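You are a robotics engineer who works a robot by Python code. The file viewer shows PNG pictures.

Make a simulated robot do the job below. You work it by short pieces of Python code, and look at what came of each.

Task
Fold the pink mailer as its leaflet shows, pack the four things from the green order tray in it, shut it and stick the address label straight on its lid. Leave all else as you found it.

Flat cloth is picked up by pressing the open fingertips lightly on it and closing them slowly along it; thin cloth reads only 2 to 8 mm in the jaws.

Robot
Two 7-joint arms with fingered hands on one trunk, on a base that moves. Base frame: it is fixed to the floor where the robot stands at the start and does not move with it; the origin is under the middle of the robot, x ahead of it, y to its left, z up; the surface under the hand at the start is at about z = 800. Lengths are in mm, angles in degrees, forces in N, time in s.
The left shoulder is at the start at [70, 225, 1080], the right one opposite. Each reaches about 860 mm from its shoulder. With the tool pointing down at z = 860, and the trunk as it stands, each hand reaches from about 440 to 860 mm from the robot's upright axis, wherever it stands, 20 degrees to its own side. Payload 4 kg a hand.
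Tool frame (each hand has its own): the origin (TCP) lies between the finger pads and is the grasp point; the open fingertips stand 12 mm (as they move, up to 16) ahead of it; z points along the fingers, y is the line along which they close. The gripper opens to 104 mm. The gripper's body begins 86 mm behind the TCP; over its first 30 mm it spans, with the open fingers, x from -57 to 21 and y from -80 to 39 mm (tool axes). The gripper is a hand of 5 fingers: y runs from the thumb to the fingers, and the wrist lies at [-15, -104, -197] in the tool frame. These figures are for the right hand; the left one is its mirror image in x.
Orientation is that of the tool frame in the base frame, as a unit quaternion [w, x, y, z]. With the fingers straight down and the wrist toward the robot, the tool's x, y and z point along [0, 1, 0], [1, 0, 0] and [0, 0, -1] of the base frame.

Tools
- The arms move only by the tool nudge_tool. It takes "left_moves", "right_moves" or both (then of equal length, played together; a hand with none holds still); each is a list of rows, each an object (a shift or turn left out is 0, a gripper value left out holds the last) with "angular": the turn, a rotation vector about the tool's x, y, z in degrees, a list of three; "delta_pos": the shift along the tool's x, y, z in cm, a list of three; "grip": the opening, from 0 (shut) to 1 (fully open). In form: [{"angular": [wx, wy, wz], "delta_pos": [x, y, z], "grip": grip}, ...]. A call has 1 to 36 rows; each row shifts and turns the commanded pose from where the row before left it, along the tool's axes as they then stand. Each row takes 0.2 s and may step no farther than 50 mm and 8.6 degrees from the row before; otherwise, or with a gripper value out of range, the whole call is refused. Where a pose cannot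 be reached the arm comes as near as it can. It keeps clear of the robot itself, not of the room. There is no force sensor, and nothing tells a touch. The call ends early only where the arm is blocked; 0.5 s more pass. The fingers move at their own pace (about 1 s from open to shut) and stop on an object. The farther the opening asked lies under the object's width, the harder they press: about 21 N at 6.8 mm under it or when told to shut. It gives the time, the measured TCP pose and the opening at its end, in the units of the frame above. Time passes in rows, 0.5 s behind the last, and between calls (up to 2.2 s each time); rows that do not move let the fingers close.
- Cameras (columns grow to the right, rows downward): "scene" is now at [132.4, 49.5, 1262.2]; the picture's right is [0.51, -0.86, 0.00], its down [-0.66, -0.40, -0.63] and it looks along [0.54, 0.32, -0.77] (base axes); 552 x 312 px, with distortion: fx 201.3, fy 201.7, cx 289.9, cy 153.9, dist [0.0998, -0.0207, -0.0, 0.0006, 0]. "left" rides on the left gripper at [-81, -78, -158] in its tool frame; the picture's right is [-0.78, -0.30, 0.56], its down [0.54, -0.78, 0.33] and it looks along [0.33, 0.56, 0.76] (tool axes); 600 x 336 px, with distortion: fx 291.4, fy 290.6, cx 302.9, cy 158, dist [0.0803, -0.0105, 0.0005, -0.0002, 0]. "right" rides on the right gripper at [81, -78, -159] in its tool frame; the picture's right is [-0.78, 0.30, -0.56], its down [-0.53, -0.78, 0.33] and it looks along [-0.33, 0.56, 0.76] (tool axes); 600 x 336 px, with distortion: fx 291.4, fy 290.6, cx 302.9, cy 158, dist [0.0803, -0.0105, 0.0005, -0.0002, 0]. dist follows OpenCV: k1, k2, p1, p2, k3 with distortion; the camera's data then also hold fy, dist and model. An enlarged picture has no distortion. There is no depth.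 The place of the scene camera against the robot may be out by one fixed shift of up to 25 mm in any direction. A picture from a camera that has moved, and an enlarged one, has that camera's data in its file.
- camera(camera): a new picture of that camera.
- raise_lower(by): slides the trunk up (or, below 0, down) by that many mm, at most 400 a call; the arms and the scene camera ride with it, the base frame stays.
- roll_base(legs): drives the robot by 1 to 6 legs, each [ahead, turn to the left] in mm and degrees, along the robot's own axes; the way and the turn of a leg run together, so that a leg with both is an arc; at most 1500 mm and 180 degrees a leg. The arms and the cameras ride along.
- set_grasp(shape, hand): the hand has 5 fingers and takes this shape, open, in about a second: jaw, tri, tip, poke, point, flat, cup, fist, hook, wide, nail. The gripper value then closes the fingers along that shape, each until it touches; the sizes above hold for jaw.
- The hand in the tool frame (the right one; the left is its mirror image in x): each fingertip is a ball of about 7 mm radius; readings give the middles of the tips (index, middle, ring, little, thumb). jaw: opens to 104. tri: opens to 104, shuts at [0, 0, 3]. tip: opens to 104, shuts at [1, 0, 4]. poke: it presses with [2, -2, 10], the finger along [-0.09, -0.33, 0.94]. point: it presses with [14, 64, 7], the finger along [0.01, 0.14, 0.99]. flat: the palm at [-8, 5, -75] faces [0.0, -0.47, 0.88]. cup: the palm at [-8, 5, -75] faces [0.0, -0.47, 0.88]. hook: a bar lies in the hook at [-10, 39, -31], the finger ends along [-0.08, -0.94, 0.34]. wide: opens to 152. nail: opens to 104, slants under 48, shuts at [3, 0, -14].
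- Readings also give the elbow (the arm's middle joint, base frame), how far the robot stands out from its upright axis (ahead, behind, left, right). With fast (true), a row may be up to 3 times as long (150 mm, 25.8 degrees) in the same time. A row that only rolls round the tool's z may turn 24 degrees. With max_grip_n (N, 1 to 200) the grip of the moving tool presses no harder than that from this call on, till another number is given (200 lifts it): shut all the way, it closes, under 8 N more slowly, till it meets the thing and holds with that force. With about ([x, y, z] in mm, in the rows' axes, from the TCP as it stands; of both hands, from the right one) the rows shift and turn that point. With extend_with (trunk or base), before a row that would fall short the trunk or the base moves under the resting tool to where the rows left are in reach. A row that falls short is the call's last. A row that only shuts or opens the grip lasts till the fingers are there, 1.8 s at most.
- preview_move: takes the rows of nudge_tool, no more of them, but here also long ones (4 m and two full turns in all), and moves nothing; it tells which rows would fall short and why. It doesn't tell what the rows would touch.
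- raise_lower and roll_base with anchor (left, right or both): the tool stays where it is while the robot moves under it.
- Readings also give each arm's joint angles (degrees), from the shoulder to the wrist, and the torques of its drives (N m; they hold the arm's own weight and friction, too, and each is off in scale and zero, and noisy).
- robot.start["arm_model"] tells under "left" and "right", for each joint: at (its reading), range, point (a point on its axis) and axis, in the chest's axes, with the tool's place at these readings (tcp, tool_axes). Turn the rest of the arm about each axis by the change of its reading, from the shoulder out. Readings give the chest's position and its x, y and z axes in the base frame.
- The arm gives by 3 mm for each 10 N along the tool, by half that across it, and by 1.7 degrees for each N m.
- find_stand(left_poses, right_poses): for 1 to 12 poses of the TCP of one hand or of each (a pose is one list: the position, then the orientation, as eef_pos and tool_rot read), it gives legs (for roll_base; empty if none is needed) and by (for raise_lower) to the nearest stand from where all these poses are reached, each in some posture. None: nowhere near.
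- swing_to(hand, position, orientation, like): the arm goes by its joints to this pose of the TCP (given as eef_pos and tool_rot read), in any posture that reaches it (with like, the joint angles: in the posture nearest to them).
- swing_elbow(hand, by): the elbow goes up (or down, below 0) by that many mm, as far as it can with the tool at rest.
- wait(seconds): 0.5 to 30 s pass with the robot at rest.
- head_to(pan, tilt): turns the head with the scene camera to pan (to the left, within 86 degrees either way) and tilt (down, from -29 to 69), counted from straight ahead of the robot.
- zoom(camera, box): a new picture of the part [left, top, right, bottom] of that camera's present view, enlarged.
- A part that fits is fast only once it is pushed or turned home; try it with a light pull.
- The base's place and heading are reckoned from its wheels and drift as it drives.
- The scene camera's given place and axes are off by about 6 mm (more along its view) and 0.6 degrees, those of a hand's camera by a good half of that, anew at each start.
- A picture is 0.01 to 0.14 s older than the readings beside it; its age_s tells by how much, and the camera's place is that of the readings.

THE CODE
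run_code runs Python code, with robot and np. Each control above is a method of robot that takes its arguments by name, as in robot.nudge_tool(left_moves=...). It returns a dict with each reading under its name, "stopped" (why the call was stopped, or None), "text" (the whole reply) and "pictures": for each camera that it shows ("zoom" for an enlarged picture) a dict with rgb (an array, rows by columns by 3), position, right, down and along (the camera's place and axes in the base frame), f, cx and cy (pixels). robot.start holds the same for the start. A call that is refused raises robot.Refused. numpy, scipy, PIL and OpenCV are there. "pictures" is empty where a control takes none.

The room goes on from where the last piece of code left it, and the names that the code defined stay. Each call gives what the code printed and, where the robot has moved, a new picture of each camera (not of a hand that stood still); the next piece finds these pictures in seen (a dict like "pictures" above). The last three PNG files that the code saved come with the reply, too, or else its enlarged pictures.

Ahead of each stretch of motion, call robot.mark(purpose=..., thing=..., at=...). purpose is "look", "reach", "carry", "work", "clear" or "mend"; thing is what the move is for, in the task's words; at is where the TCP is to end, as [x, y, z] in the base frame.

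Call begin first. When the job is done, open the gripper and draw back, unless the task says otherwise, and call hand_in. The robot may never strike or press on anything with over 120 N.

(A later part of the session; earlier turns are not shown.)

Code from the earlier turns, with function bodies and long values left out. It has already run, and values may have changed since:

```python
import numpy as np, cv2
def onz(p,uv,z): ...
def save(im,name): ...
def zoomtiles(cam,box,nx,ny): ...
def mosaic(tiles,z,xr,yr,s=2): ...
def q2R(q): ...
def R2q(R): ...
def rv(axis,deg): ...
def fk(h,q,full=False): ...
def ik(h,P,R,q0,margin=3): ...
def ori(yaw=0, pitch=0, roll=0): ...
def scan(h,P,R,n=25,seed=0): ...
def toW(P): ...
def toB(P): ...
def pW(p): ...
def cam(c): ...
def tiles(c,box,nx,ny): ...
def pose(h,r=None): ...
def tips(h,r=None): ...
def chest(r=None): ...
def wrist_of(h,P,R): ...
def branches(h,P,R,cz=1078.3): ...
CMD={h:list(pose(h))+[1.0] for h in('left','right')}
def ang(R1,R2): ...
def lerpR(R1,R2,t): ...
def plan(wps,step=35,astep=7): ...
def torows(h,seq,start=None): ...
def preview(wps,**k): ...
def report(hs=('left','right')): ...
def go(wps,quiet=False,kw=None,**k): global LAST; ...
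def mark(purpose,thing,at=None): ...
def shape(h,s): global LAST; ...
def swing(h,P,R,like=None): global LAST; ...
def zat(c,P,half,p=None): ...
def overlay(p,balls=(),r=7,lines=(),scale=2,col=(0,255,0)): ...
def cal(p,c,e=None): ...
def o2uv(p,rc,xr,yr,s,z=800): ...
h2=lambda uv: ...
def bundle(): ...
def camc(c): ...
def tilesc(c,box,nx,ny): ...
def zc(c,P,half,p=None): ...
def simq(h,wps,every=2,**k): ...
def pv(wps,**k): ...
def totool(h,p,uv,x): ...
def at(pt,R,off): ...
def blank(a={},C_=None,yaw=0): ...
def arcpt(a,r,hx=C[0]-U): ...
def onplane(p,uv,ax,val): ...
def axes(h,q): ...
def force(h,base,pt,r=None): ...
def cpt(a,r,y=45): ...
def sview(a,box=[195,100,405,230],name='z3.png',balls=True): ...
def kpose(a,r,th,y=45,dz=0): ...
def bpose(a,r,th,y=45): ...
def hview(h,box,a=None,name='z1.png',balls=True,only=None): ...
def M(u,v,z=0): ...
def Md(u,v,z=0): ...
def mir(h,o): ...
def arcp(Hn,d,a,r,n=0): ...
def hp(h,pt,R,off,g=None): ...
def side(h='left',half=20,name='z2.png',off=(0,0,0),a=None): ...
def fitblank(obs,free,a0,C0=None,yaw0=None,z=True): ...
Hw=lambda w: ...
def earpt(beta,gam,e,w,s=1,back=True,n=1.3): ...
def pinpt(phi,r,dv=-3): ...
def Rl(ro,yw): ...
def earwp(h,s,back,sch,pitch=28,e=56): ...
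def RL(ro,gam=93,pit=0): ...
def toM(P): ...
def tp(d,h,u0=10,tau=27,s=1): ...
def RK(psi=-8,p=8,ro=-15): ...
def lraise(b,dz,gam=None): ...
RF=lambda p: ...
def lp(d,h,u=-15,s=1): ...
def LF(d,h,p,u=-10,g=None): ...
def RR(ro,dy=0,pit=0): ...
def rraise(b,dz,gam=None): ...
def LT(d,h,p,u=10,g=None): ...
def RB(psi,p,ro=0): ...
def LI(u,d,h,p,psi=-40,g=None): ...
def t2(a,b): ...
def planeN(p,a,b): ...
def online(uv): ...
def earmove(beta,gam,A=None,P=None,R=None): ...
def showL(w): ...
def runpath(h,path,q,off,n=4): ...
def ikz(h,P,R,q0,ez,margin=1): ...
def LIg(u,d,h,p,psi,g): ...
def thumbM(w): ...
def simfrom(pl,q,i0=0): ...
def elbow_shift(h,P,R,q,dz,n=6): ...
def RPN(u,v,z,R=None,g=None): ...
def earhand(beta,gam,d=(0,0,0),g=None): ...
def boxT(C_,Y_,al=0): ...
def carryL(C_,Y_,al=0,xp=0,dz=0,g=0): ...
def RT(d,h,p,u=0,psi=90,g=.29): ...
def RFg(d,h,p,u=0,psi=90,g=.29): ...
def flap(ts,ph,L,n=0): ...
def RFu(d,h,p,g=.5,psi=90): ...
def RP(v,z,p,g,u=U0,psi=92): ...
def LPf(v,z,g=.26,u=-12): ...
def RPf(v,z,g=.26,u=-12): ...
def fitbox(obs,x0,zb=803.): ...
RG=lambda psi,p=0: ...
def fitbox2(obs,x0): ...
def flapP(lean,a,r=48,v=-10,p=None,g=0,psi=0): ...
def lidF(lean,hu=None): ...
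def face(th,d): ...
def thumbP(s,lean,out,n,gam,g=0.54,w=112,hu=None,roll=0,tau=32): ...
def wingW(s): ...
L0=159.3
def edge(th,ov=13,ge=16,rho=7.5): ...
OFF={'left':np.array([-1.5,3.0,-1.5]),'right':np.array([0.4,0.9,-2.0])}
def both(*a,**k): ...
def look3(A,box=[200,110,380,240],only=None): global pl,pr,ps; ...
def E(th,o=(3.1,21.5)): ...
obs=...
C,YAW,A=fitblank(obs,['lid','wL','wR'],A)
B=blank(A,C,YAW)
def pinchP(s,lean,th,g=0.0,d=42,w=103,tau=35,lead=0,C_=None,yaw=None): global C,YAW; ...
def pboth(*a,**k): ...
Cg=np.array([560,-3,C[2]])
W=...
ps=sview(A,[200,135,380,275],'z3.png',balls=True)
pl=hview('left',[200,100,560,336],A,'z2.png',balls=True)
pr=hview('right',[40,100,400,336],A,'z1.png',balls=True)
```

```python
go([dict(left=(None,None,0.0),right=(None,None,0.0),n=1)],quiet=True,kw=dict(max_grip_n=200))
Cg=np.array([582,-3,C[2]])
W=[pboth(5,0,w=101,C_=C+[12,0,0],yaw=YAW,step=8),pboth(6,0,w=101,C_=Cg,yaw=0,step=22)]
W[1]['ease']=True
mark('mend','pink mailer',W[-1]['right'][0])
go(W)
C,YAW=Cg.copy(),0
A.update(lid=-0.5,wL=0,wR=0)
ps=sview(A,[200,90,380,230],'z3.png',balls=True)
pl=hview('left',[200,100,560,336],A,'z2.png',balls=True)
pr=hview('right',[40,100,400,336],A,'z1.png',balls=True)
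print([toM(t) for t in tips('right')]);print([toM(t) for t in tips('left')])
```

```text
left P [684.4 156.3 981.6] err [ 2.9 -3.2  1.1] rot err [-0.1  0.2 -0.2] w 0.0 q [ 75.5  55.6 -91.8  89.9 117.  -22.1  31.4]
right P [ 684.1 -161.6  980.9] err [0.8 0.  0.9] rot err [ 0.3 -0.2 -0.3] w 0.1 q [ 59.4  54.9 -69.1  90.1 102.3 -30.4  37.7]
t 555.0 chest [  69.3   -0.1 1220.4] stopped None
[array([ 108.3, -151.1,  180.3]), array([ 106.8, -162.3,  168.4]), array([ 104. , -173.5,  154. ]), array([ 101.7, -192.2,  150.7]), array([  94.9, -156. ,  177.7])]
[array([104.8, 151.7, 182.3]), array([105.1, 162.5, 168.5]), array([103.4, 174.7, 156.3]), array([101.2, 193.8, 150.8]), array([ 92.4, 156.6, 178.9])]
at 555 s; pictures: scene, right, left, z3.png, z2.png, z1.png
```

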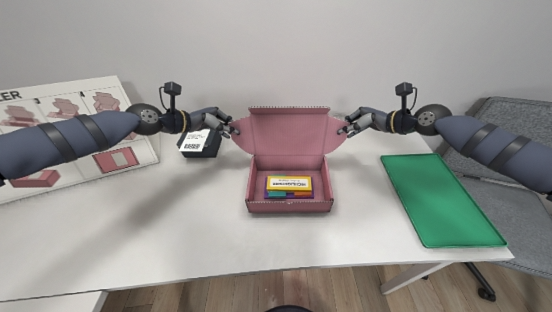

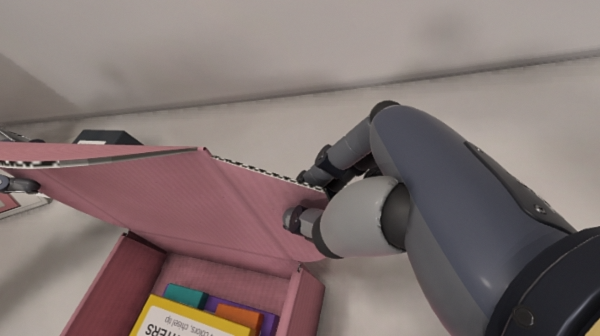

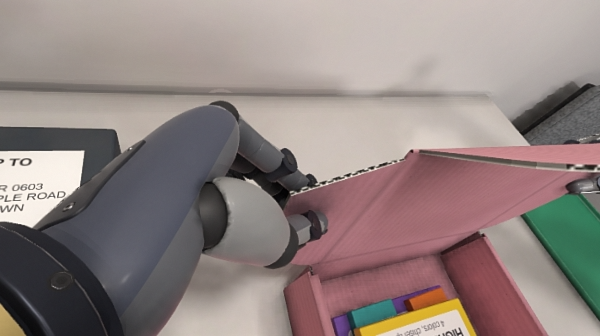

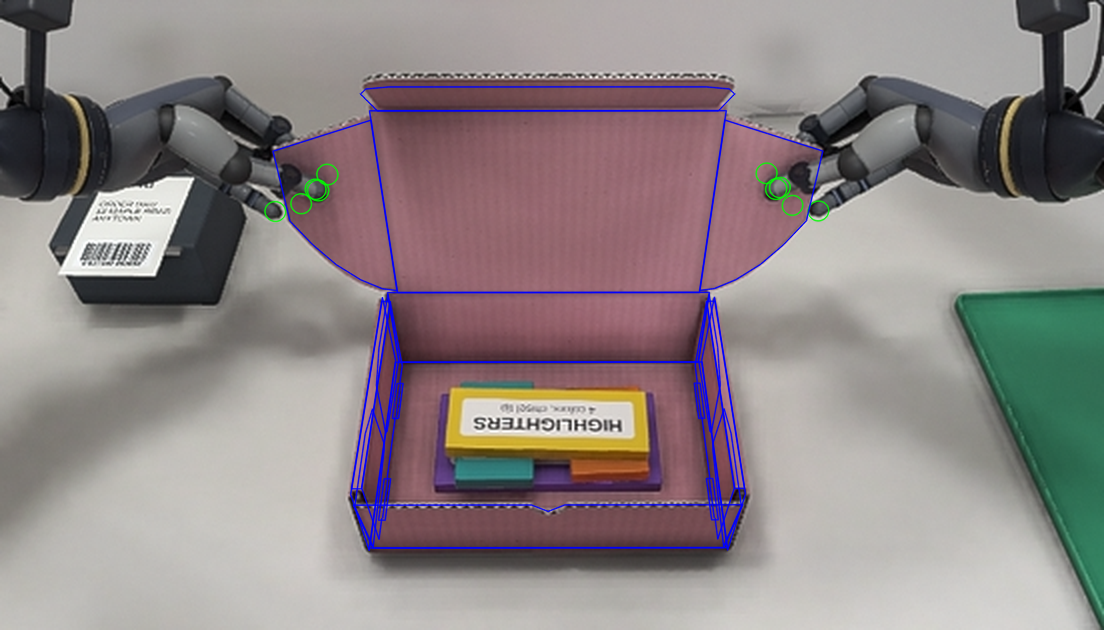

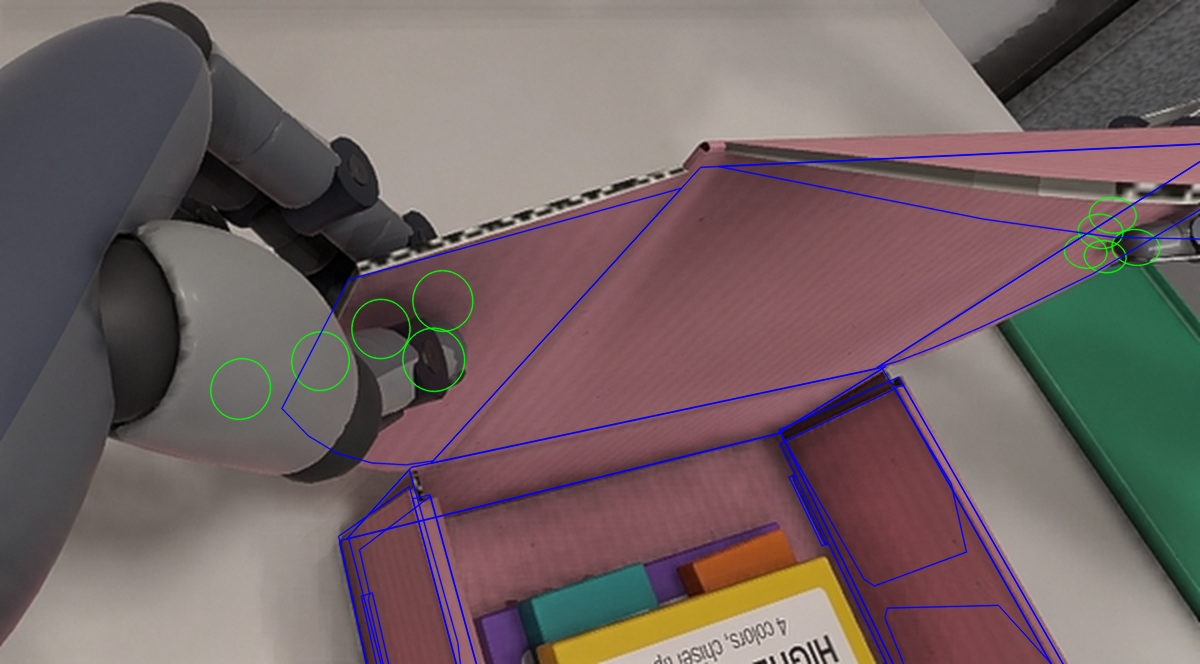

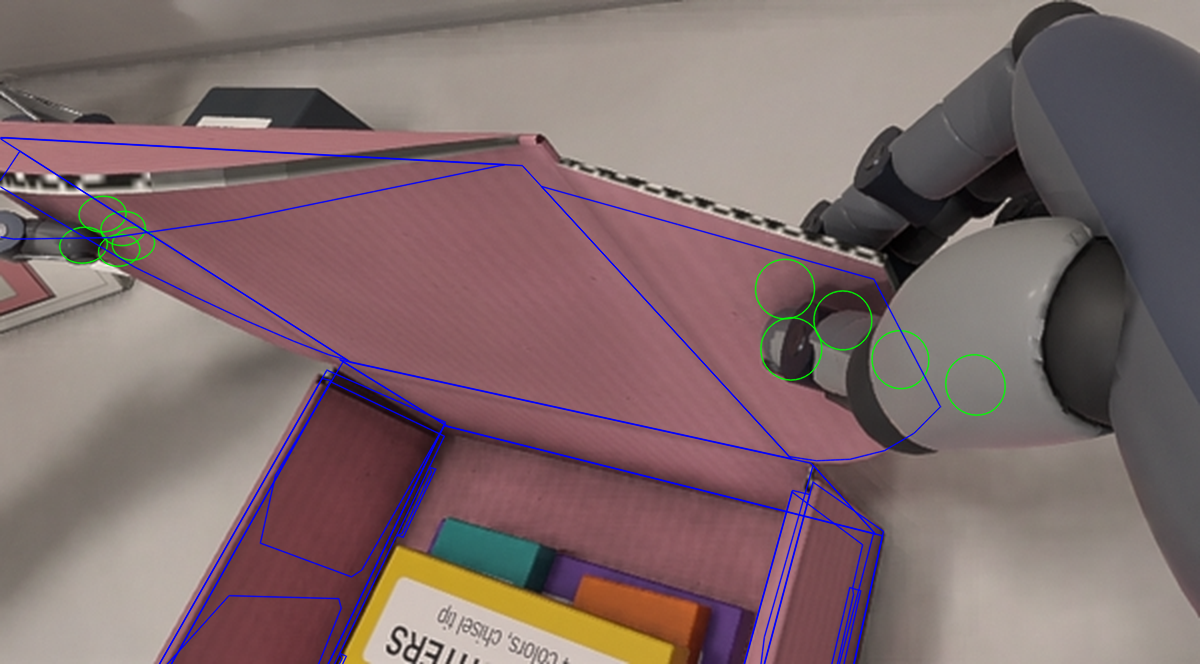

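```python
W=[pboth(5,t,w=101,d=41.5,astep=6) for t in (12,24,36,48,60,72)]
simq('right',W,4); simq('left',W,4); r=pv(W)
mark('work','wings of the mailer lid',W[-1]['right'][0])
go(W)
A.update(lid=0.5,wL=70,wR=70,flap=41)
ps=sview(A,[200,90,380,230],'z3.png',balls=True)
pl=hview('left',[200,100,560,336],A,'z2.png',balls=True)
pr=hview('right',[40,100,400,336],A,'z1.png',balls=True)
print([toM(t) for t in tips('right')]);print([toM(t) for t in tips('left')])
```

```text
0 [ 679.7 -161.2  980.3] [ 60.3  56.5 -71.6  94.4  91.4 -27.2  50.7] e0 elb [ 314.3 -489.9 1127.5]
4 [ 663.7 -157.8  981.8] [ 45.9  56.2 -57.8 111.8  35.1 -41.1 107.2] e0 elb [ 288.6 -490.1 1090.5]
8 [ 648.6 -147.5  983.1] [ 40.5  44.9 -55.2 121.8   8.1 -75.5 131.2] e0 elb [ 307.1 -446.5 1041. ]
12 [ 639.  -132.   983.9] [  42.5   27.3  -59.9  117.8   -8.2 -107.2  141.1] e0 elb [ 349.9 -361.5 1005. ]
0 [677.8 159.1 980.8] [  81.3   57.4 -100.6   95.   105.6  -15.1   46.9] e0 elb [ 330.6  492.1 1187.5]
4 [661.8 155.7 982.3] [ 59.8  59.4 -75.7 112.3  31.1 -36.7 119.1] e0 elb [ 301.1  499.  1132.3]
8 [646.7 145.4 983.6] [ 54.2  49.4 -72.  122.2  10.4 -74.2 142.7] e0 elb [ 328.6  463.  1091.8]
12 [637.1 129.9 984.4] [  54.2   31.6  -73.4  118.1    1.8 -108.3  153.6] e0 elb [ 378.7  381.2 1055.2]
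13 rows; every row is in reach
left P [639.1 129.4 988.2] err [ 1.9 -0.5  3.8] rot err [ 0.1 -0.2 -0.2] w 0.0 q [  59.7   32.4  -79.2  117.5    6.  -107.6  158.4]
right P [ 639.2 -134.7  987.3] err [ 0.2 -2.7  3.4] rot err [ 0.1 -0.7 -0.2] w 0.1 q [  47.4   29.9  -65.4  118.    -4.2 -107.6  146.9]
t 558.6 chest [  67.1    0.1 1221.8] stopped None
[array([  63.6, -135. ,  184.7]), array([  54.7, -138.2,  175.5]), array([  42.2, -141.9,  162.4]), array([  23.8, -144.3,  159.8]), array([  56.6, -124.1,  182.6])]
[array([ 64.5, 133.1, 187.6]), array([ 54.3, 137. , 175.7]), array([ 41.2, 141.7, 164.7]), array([ 22.5, 144.9, 160.3]), array([ 56.4, 122.1, 184.4])]
at 559 s; pictures: scene, right, left, z3.png, z2.png, z1.png
```

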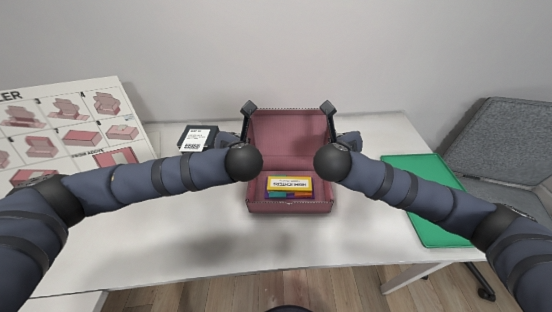

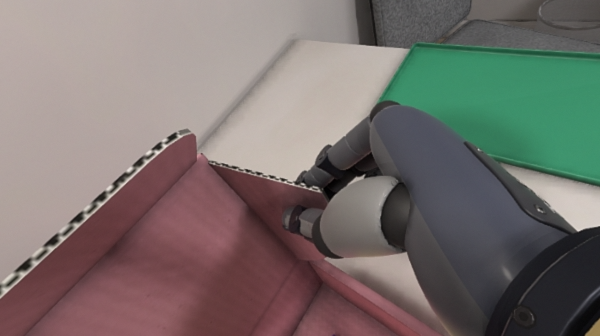

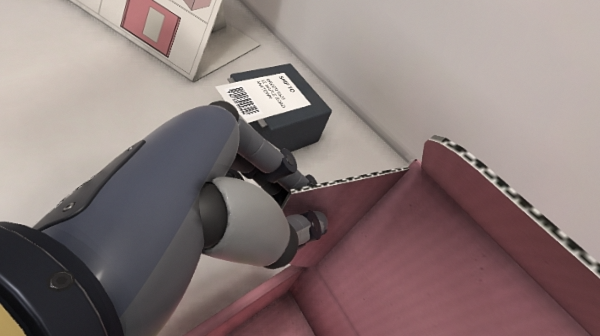

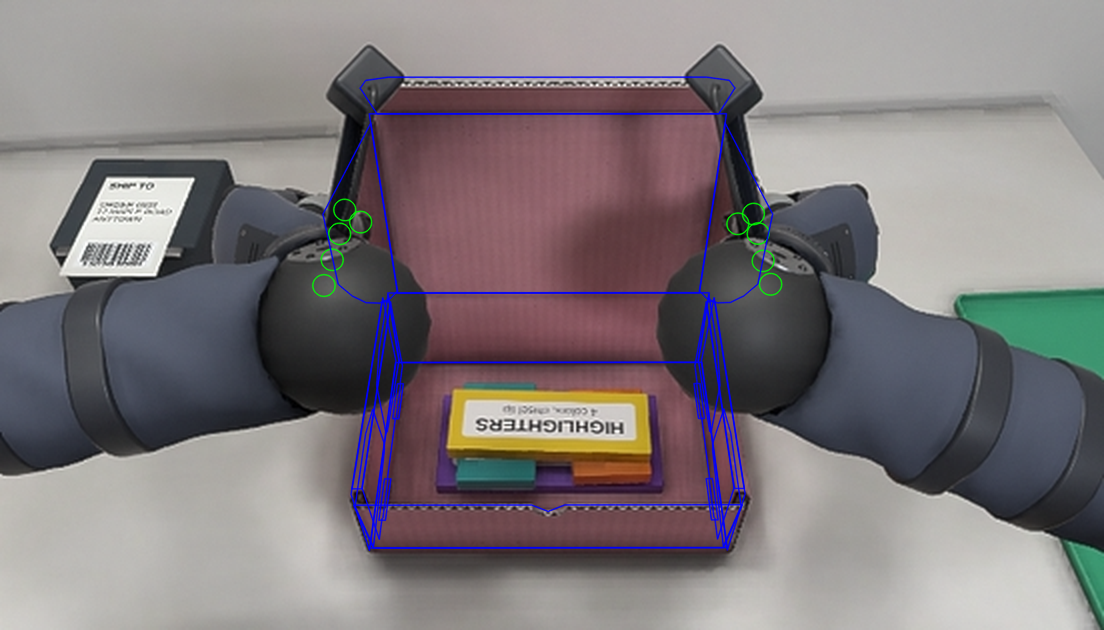

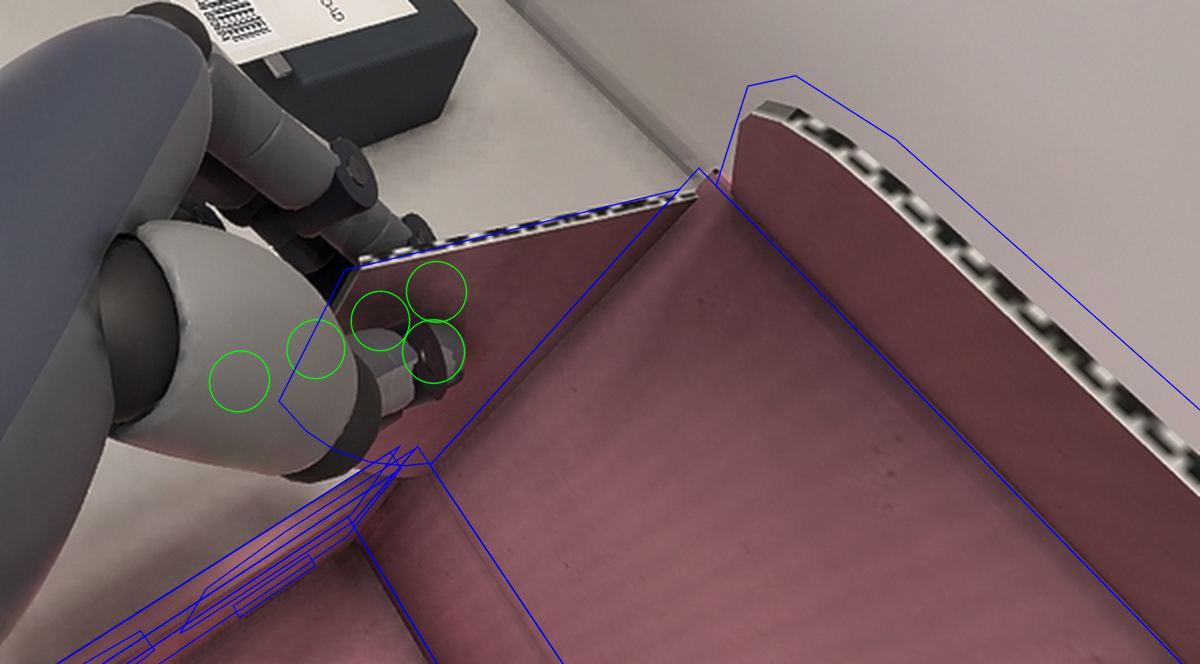

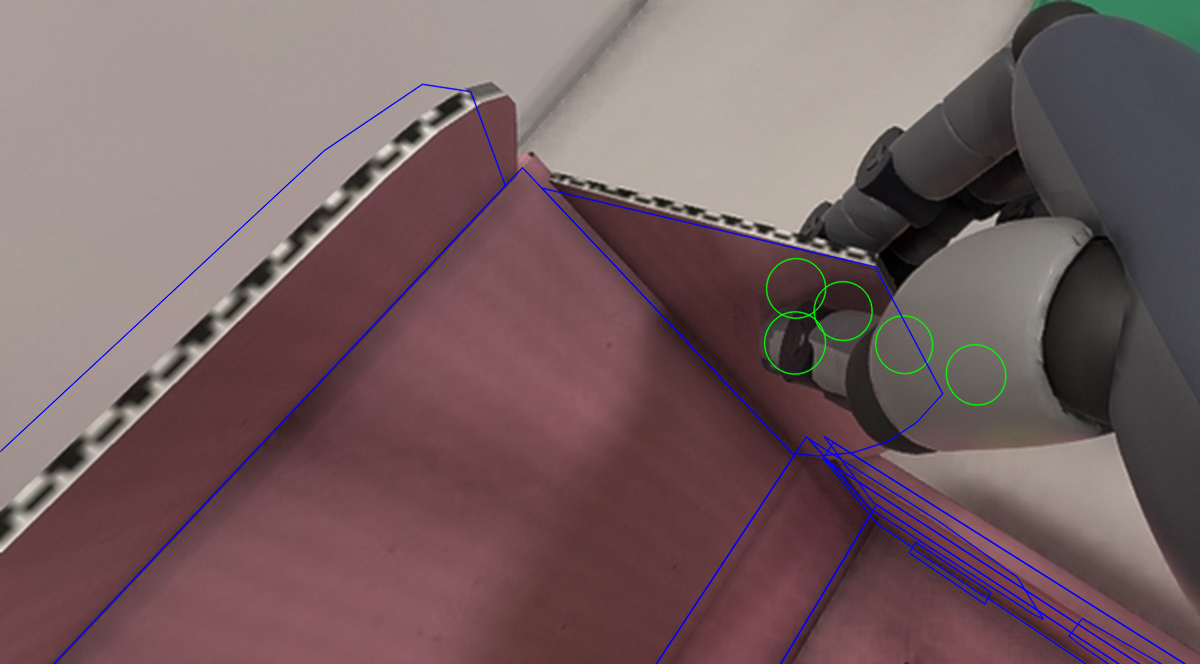

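```python
def fingerP(s,lean,out,n,gam,g,w=105,tau=35):
    P,R,_=thumbP(s,lean,out,n,gam,g=g,w=w,tau=tau)
    T=P+R@np.array([0,-(7.5+52*g),2.4])
    return (T-R@np.array([-s*6,7+52*g,3.7]),R,g)
def fboth(*a,**k):
    kk={x:k.pop(x) for x in ('step','astep','n') if x in k}
    L,R_=fingerP(1,*a,**k),fingerP(-1,*a,**k)
    return dict(left=(L[0]+OFF['left'],L[1],L[2]),right=(R_[0]+OFF['right'],R_[1],R_[2]),**kk)
def face2(th,d,r):
    s,c=np.sin(np.radians(th)),np.cos(np.radians(th)); return d*c+r*s,-d*s+r*c
x=fboth(5,*face2(72,37,8.3),18,0,w=104); print(x['right'][0],CMD['right'][0],x['left'][0],CMD['left'][0])
W=[fboth(5,*face2(85,37,8.3),19,0,w=104,step=5),fboth(5,*face2(96,37,9),25,0.16,w=104,n=3),fboth(5,*face2(107,36,9.7),30,0.3,w=104,n=3),fboth(5,*face2(117,35,9.7),34,0.38,w=104,n=3)]
simq('right',W,3); simq('left',W,3); r=pv(W)
```

```text
[ 639.3 -131.8  982.4] [ 639.  -132.   983.9] [637.4 129.7 982.9] [637.1 129.9 984.4]
0 [ 637.4 -128.   983.3] [  47.4   29.3  -65.8  117.5   -4.  -107.2  146.5] e0 elb [ 360.8 -370.5 1026.8]
3 [ 632.1 -115.4  983. ] [  47.1   30.2  -66.4  119.2   -3.1 -104.2  145.4] e0 elb [ 358.2 -375.2 1027.3]
6 [ 627.5 -103.4  983.4] [ 47.   31.7 -66.7 121.   -1.7 -99.9 143.7] e0 elb [ 354.7 -382.9 1029.5]
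9 [625.  -94.  983.6] [ 47.   33.  -66.9 122.   -0.4 -96.  142.3] e0 elb [ 352.2 -389.2 1031.9]
10 [624.4 -91.3 983.7] [ 47.   33.4 -66.9 122.2   0.1 -94.8 141.8] e0 elb [ 351.4 -391.2 1032.8]
0 [635.5 125.9 983.8] [  59.4   32.2  -79.4  117.7    5.8 -107.6  158.7] e0 elb [ 388.1  384.2 1077.7]
3 [630.2 113.3 983.5] [  59.4   33.   -80.1  119.5    5.8 -104.4  157.4] e0 elb [ 386.1  388.3 1078.8]
6 [625.6 101.3 983.9] [  59.6   34.5  -80.7  121.2    6.  -100.   155.6] e0 elb [ 382.8  395.5 1081.5]
9 [623.1  91.9 984.1] [ 59.8  35.7 -81.1 122.2   6.4 -95.9 154.1] e0 elb [ 380.1  401.4 1084.1]
10 [622.5  89.2 984.2] [ 59.9  36.1 -81.2 122.5   6.6 -94.6 153.6] e0 elb [ 379.2  403.3 1085. ]
11 rows; every row is in reach
at 559 s; pictures: scene
```

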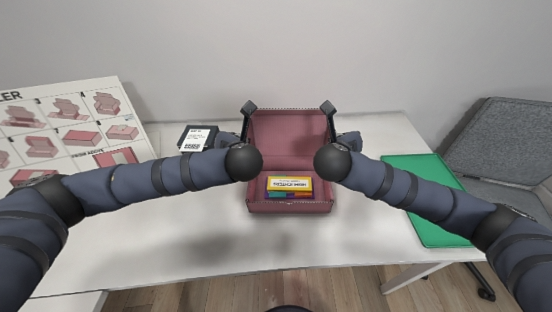

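```python
go(W)
A.update(lid=0.5,wL=114,wR=114,flap=44)
def look3(A,box=[200,90,380,230],only=None,lb=[200,100,560,336],rb=[40,100,400,336]):
    global ps,pl,pr
    ps=sview(A,box,'z3.png',balls=True)
    pl=hview('left',lb,A,'z2.png',balls=True,only=only)
    pr=hview('right',rb,A,'z1.png',balls=True,only=only)
    print([toM(t) for t in tips('right')]);print([toM(t) for t in tips('left')])
look3(A)
```

```text
left P [623.6  87.7 984.8] err [ 1.1 -1.4  0.6] rot err [ 0.2 -0.   0.4] w 39.0 q [ 59.1  35.5 -80.  122.4   6.1 -95.4 152.6]
right P [625.4 -93.9 985.6] err [ 1.  -2.6  1.9] rot err [ 0.2 -0.5 -0.3] w 41.5 q [ 46.9  33.7 -66.7 122.7  -0.3 -95.  142.1]
t 561.3 chest [  67.6    0.1 1221.5] stopped None
[array([  66.2, -111.7,  184.1]), array([  55.5, -115.6,  170.8]), array([  42.6, -121.8,  159.4]), array([  27.9, -134.2,  156.5]), array([ 29.6, -66.2, 183.2])]
[array([ 63.4, 109.4, 182.6]), array([ 52.7, 115.9, 169.7]), array([ 41.6, 121.9, 159.4]), array([ 27. , 133.4, 156.1]), array([ 28.9,  67. , 181.6])]
at 562 s; pictures: scene, right, left, z3.png, z2.png, z1.png
```

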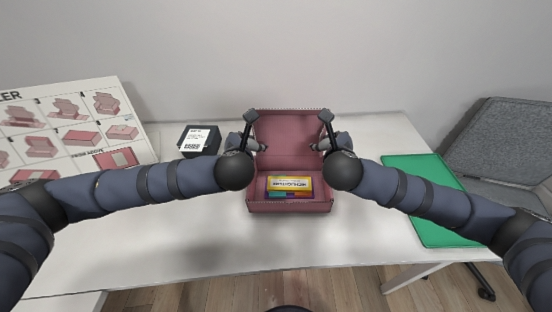

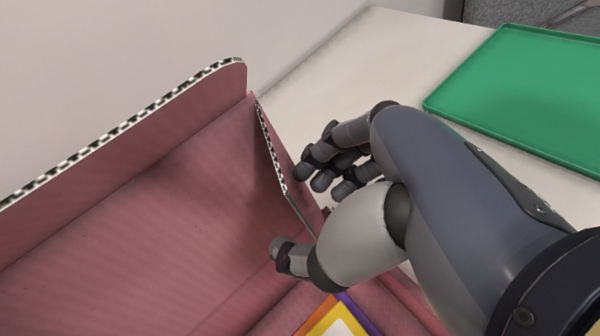

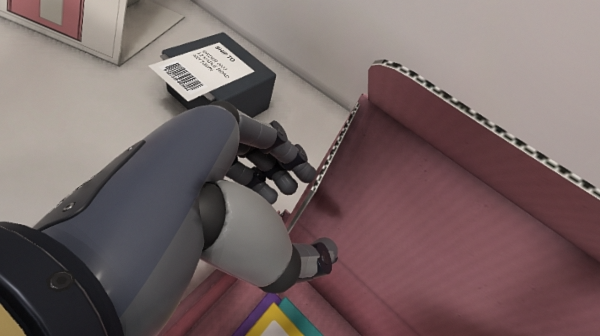

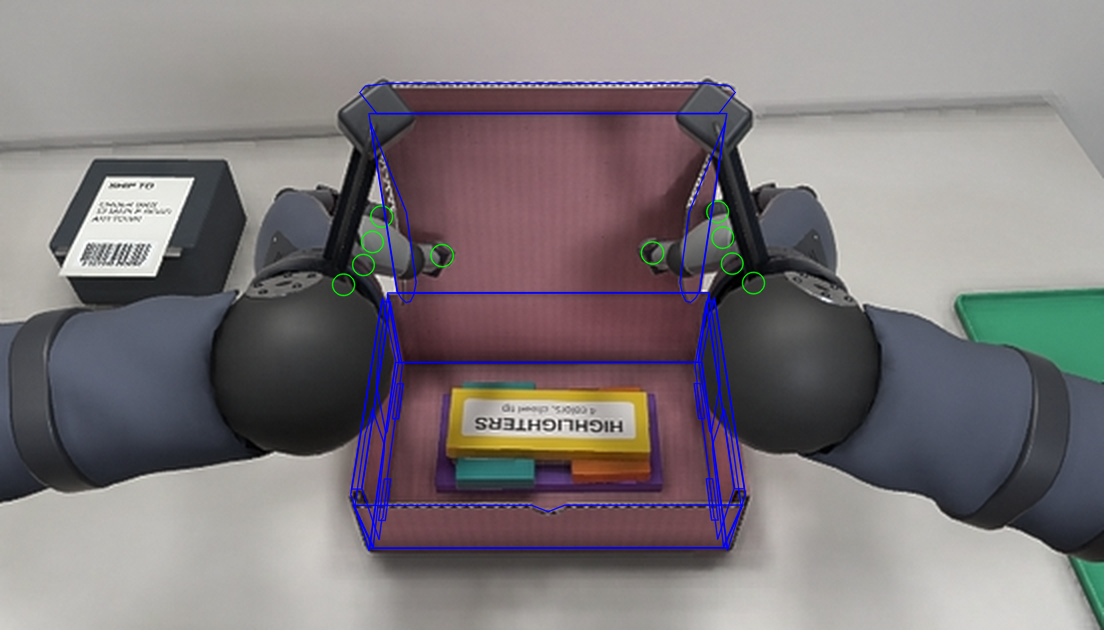

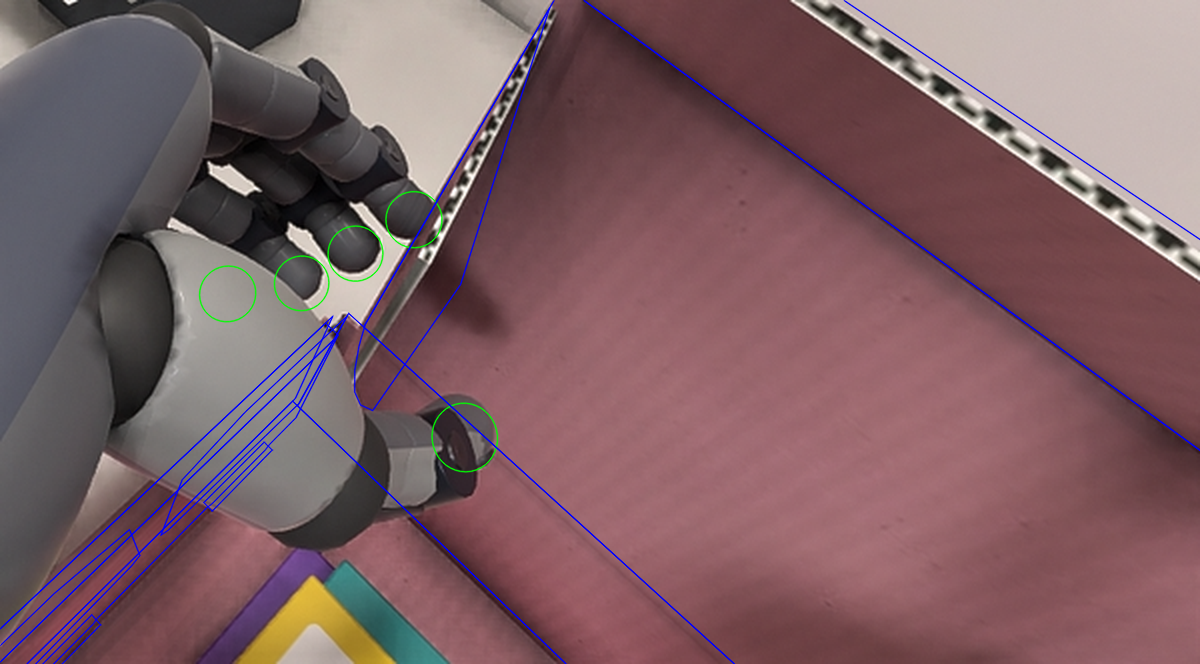

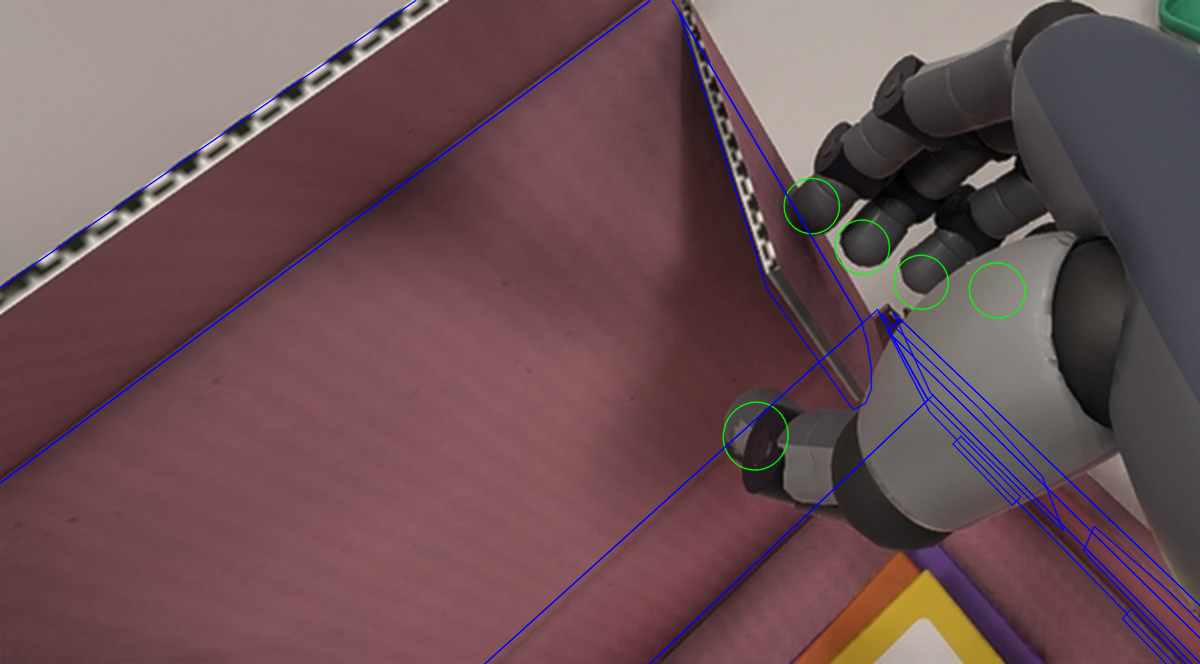

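```python
G=0.55
W=[fboth(5,*face2(95,36,9.7),40,0.46,w=104,step=8),fboth(5,*face2(72,37,9.7),52,G,w=104,step=9),fboth(5,*face2(50,37,12),68,G,w=104,step=10),
   both(5,50,-80,92,g=G,w=106,tau=34,step=22,astep=8),both(5,62,-55,112,g=G,w=108,tau=32,step=18,astep=8),both(5,52,-33,120,g=G,w=108,tau=30,step=14)]
simq('right',W,3); simq('left',W,3); r=pv(W)
pl_=plan(W)
for P,R,g in pl_['left']:
    O,ew,en,ev=lidF(5); f=lambda X:np.array([(X-O)@ev-115,(X-O)@en,(X-O)@ew])
    print(f(P+R@np.array([0,-(7.5+52*g),2.4])),f(P+R@np.array([-6,7+52*g,3.7])),f(P+R@np.array([28,7+52*g,0])))
```

```text
0 [621.6 -97.7 983.9] [ 46.6  36.6 -66.3 123.9   1.8 -90.8 140.7] e0 elb [ 343.2 -407.4 1037.7]
3 [ 616.1 -120.9  984.4] [ 46.1  50.7 -64.3 126.1  11.9 -67.2 133.4] e0 elb [ 303.9 -469.3 1073.1]
6 [ 624.3 -142.7  983.7] [ 50.5  60.7 -66.9 119.   29.6 -40.1 116.7] e0 elb [ 279.6 -503.8 1114.5]
9 [ 633.8 -161.6  987.5] [ 59.7  63.4 -74.2 105.   84.5 -23.   59.8] e0 elb [ 282.7 -511.5 1142.7]
12 [ 652.4 -167.6  988.7] [ 53.2  52.1 -57.8  82.7 120.6 -47.6  10.8] e0 elb [ 316.9 -475.  1100.4]
15 [ 680.1 -152.8  986.8] [ 59.8  36.6 -56.2  55.7 127.  -69.8  -6.7] e0 elb [ 380.4 -408.7 1092.7]
0 [619.7  95.6 984.4] [ 58.8  39.3 -80.  124.2   6.7 -90.5 151.4] e0 elb [ 368.4  418.5 1085.9]
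3 [614.2 118.8 984.9] [ 59.5  53.2 -80.  126.5  11.8 -65.9 143.4] e0 elb [ 323.   477.3 1116.3]
6 [622.4 140.6 984.2] [ 64.2  62.4 -83.4 119.5  24.9 -37.3 127.4] e0 elb [ 292.1  508.  1149.6]
9 [631.9 159.5 988. ] [ 76.1  64.1 -95.1 105.7  86.9 -15.3  63.1] e0 elb [ 294.1  513.1 1181.2]
12 [650.5 165.5 989.2] [ 60.5  54.5 -69.6  83.4 128.9 -42.9   7. ] e0 elb [ 321.   482.5 1125.7]
15 [678.2 150.8 987.3] [ 63.9  38.8 -66.5  56.7 135.6 -66.2  -9.2] e0 elb [ 382.   417.5 1110.7]
16 rows; every row is in reach
[-41.  -76.2  98.2] [  2.7 -37.6 102.4] [ 16.3 -55.6  76.6]
[-35.3 -81.6  98.2] [  9.5 -38.1 102.4] [ 24.  -55.3  76.6]
[-26.4 -87.2  98.2] [ 16.9 -35.8 102.4] [ 33.1 -51.5  76.6]
[-16.9 -92.8  98.2] [ 23.7 -33.6 102.4] [ 41.4 -47.4  76.6]
[ -7.  -92.2  98.2] [ 27.9 -29.4 102.4] [ 46.8 -41.6  76.6]
[  3.1 -91.3  98.2] [ 32.  -25.6 102.4] [ 52.  -35.9  76.6]
[ 13.3 -90.2  98.2] [ 36.  -22.  102.4] [ 56.9 -30.4  76.6]
[ 23.1 -88.5  99.8] [ 38.5 -18.4 103.9] [ 60.1 -24.6  78.1]
[ 33.  -86.5 101.3] [ 41.  -15.1 105.5] [ 63.  -19.   79.5]
[ 43.  -84.1 102.9] [ 43.5 -12.3 107. ] [ 65.7 -13.9  81. ]
[ 53.  -81.4 104.4] [ 46.1  -9.9 108.6] [68.1 -9.1 82.5]
[ 57.1 -73.5 105.1] [ 41.9  -3.3 109.3] [63.5 -0.  82.9]
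[ 61.1 -65.2 105.8] [ 37.9   2.8 110. ] [58.7  8.5 83.4]
[ 65.  -56.4 106.4] [ 34.2   8.5 110.8] [53.8 16.4 83.9]
[ 60.  -45.4 106.4] [ 24.8  17.2 110.8] [43.4 26.2 83.6]
[ 55.  -34.4 106.4] [ 15.6  25.7 110.9] [33.1 35.8 83.3]
at 562 s; pictures: scene
```

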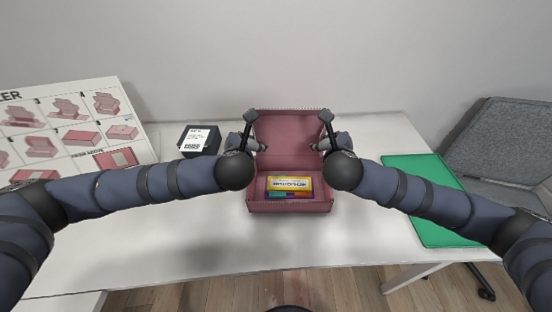

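```python
mark('reach','lid of the mailer with its wings',W[-1]['right'][0])
go(W)
A.update(lid=1,wL=54,wR=56,flap=44)
look3(A,lb=[200,120,600,336],rb=[0,120,400,336])
```

```text
left P [681.  149.2 987.4] err [ 2.7 -1.6  0.1] rot err [-0.   0.2 -0.1] w 57.0 q [ 68.4  39.4 -75.7  56.1 143.2 -64.2 -12. ]
right P [ 680.1 -154.3  989.2] err [-0.  -1.4  2.4] rot err [ 0.3 -0.1 -0.1] w 56.5 q [ 62.5  38.6 -62.9  56.6 133.1 -67.5  -8.4]
t 565.9 chest [  68.9    0.2 1220.6] stopped None
[array([ 125.7, -128. ,  187.6]), array([ 130. , -134.7,  172.4]), array([ 134.3, -145.4,  159.8]), array([ 142.8, -159.5,  152.8]), array([  64.4, -167.4,  189. ])]
[array([127. , 128.5, 185.3]), array([129.6, 136. , 170.1]), array([134.8, 146.2, 157.5]), array([144.8, 160.9, 149.4]), array([ 65.2, 167.9, 186.3])]
at 566 s; pictures: scene, right, left, z3.png, z2.png, z1.png
```

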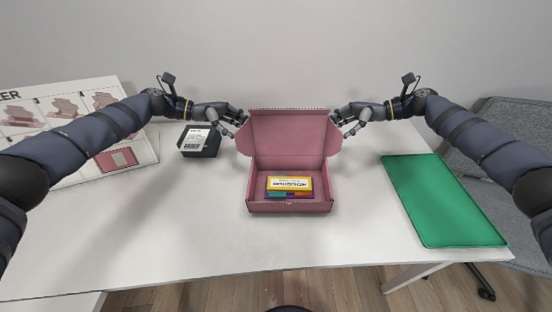

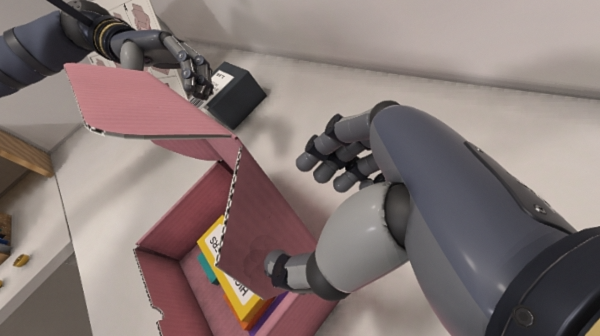

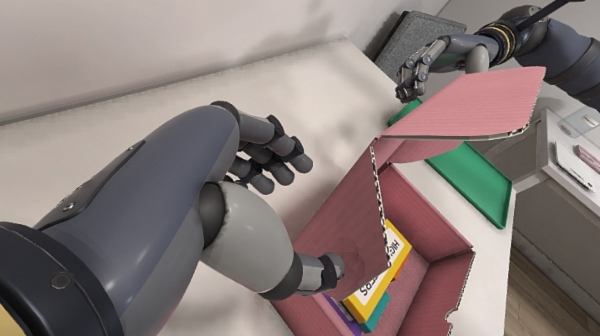

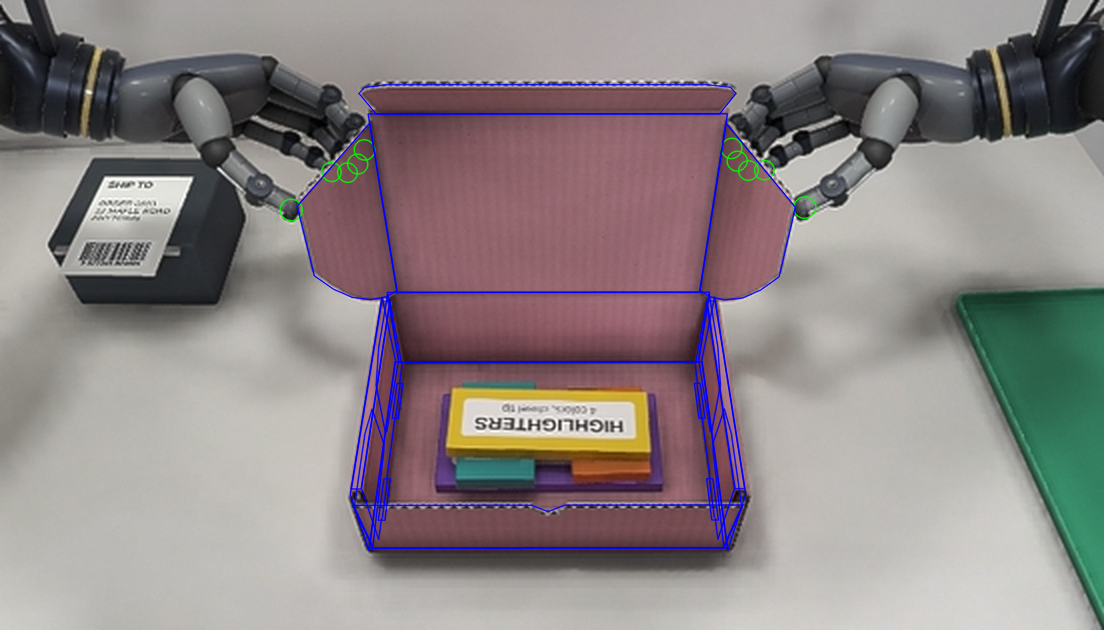

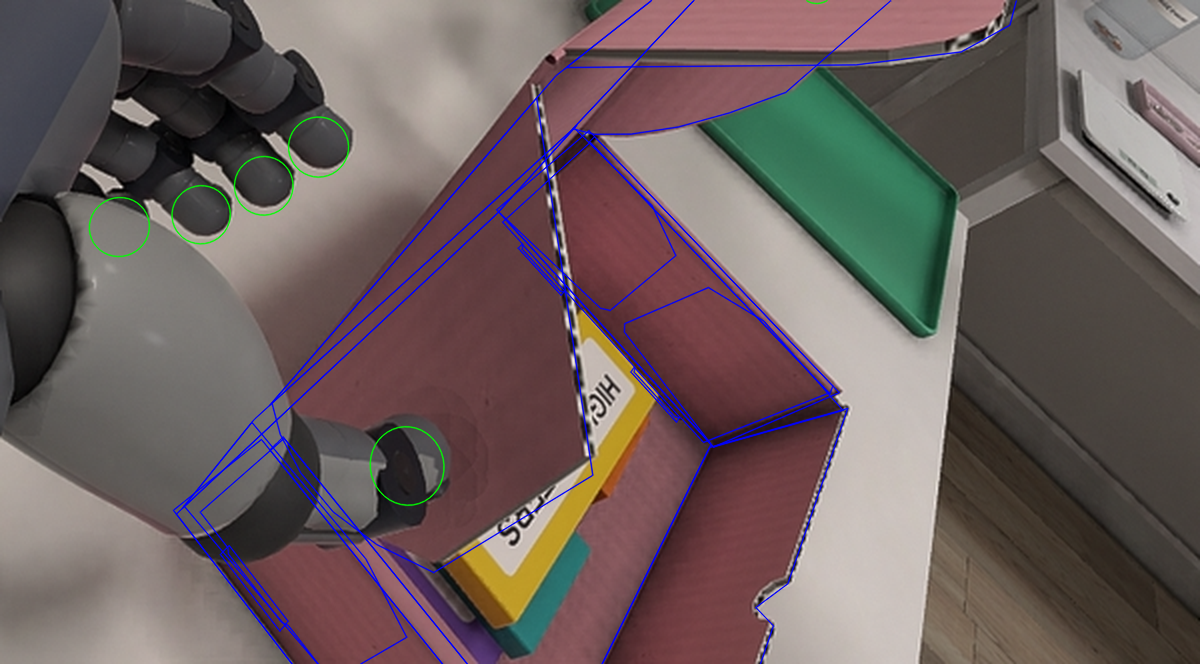

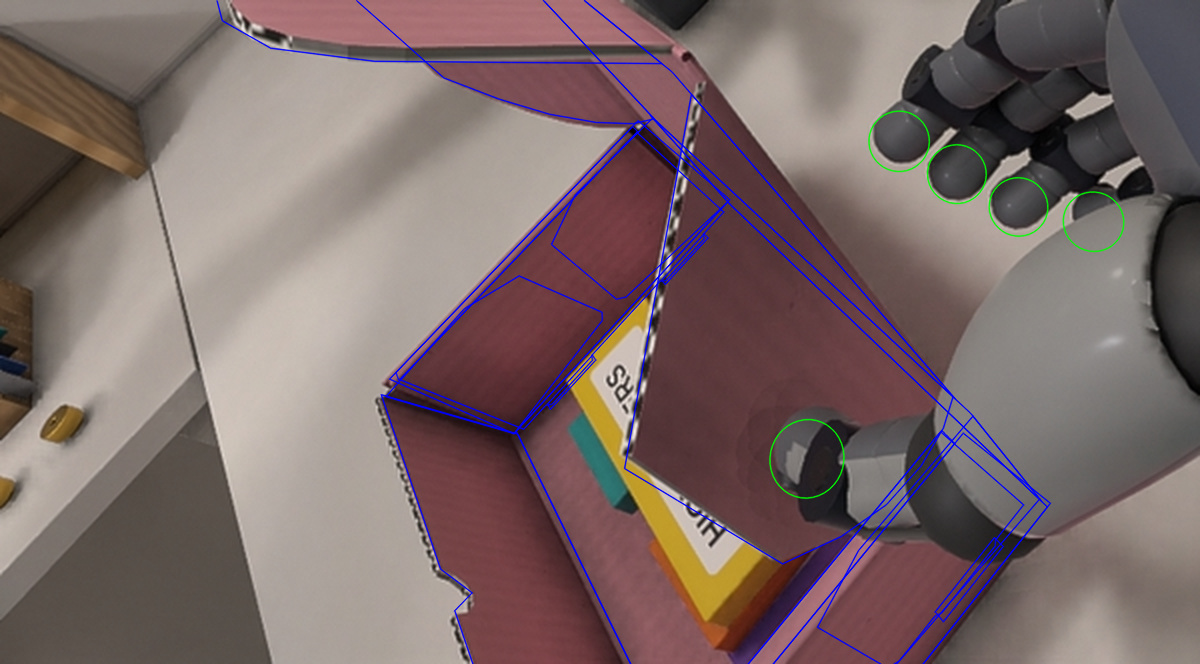

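```python
W=[both(4.6,*face(t,d),120,g=G,w=108,tau=30,step=9) for t,d in ((55,55),(70,53.5),(85,52),(99,50))]
mark('work','lid of the mailer with its wings',both(-55,*face(99,50),122,g=G,w=108,tau=14,roll=9)['right'][0])
go(W)
A.update(lid=1,wL=99,wR=99,flap=44)
look3(A,lb=[200,120,600,336],rb=[0,120,400,336])
```

```text
left P [661.1  99.1 988.4] err [ 1.5 -1.4 -0.4] rot err [ 0.1 -0.1 -0.2] w 57.4 q [ 67.4  40.2 -76.1  67.4 140.  -55.1  -6.2]
right P [ 660.6 -102.8  989.8] err [-0.9 -0.2  1.5] rot err [ 0.2 -0.2  0.1] w 58.1 q [ 61.7  39.3 -65.5  67.4 131.6 -58.5  -2.8]
t 567.9 chest [  68.4    0.3 1219.8] stopped None
[array([106.2, -76.5, 188.4]), array([110.6, -83.3, 173.3]), array([115. , -93.9, 160.7]), array([ 123.6, -108. ,  153.8]), array([  45. , -116.1,  189.3])]
[array([107.1,  78.4, 186.6]), array([109.9,  85.9, 171.5]), array([115.2,  96.1, 158.9]), array([125.3, 110.8, 151. ]), array([ 45.3, 117.9, 186.9])]
at 568 s; pictures: scene, right, left, z3.png, z2.png, z1.png
```

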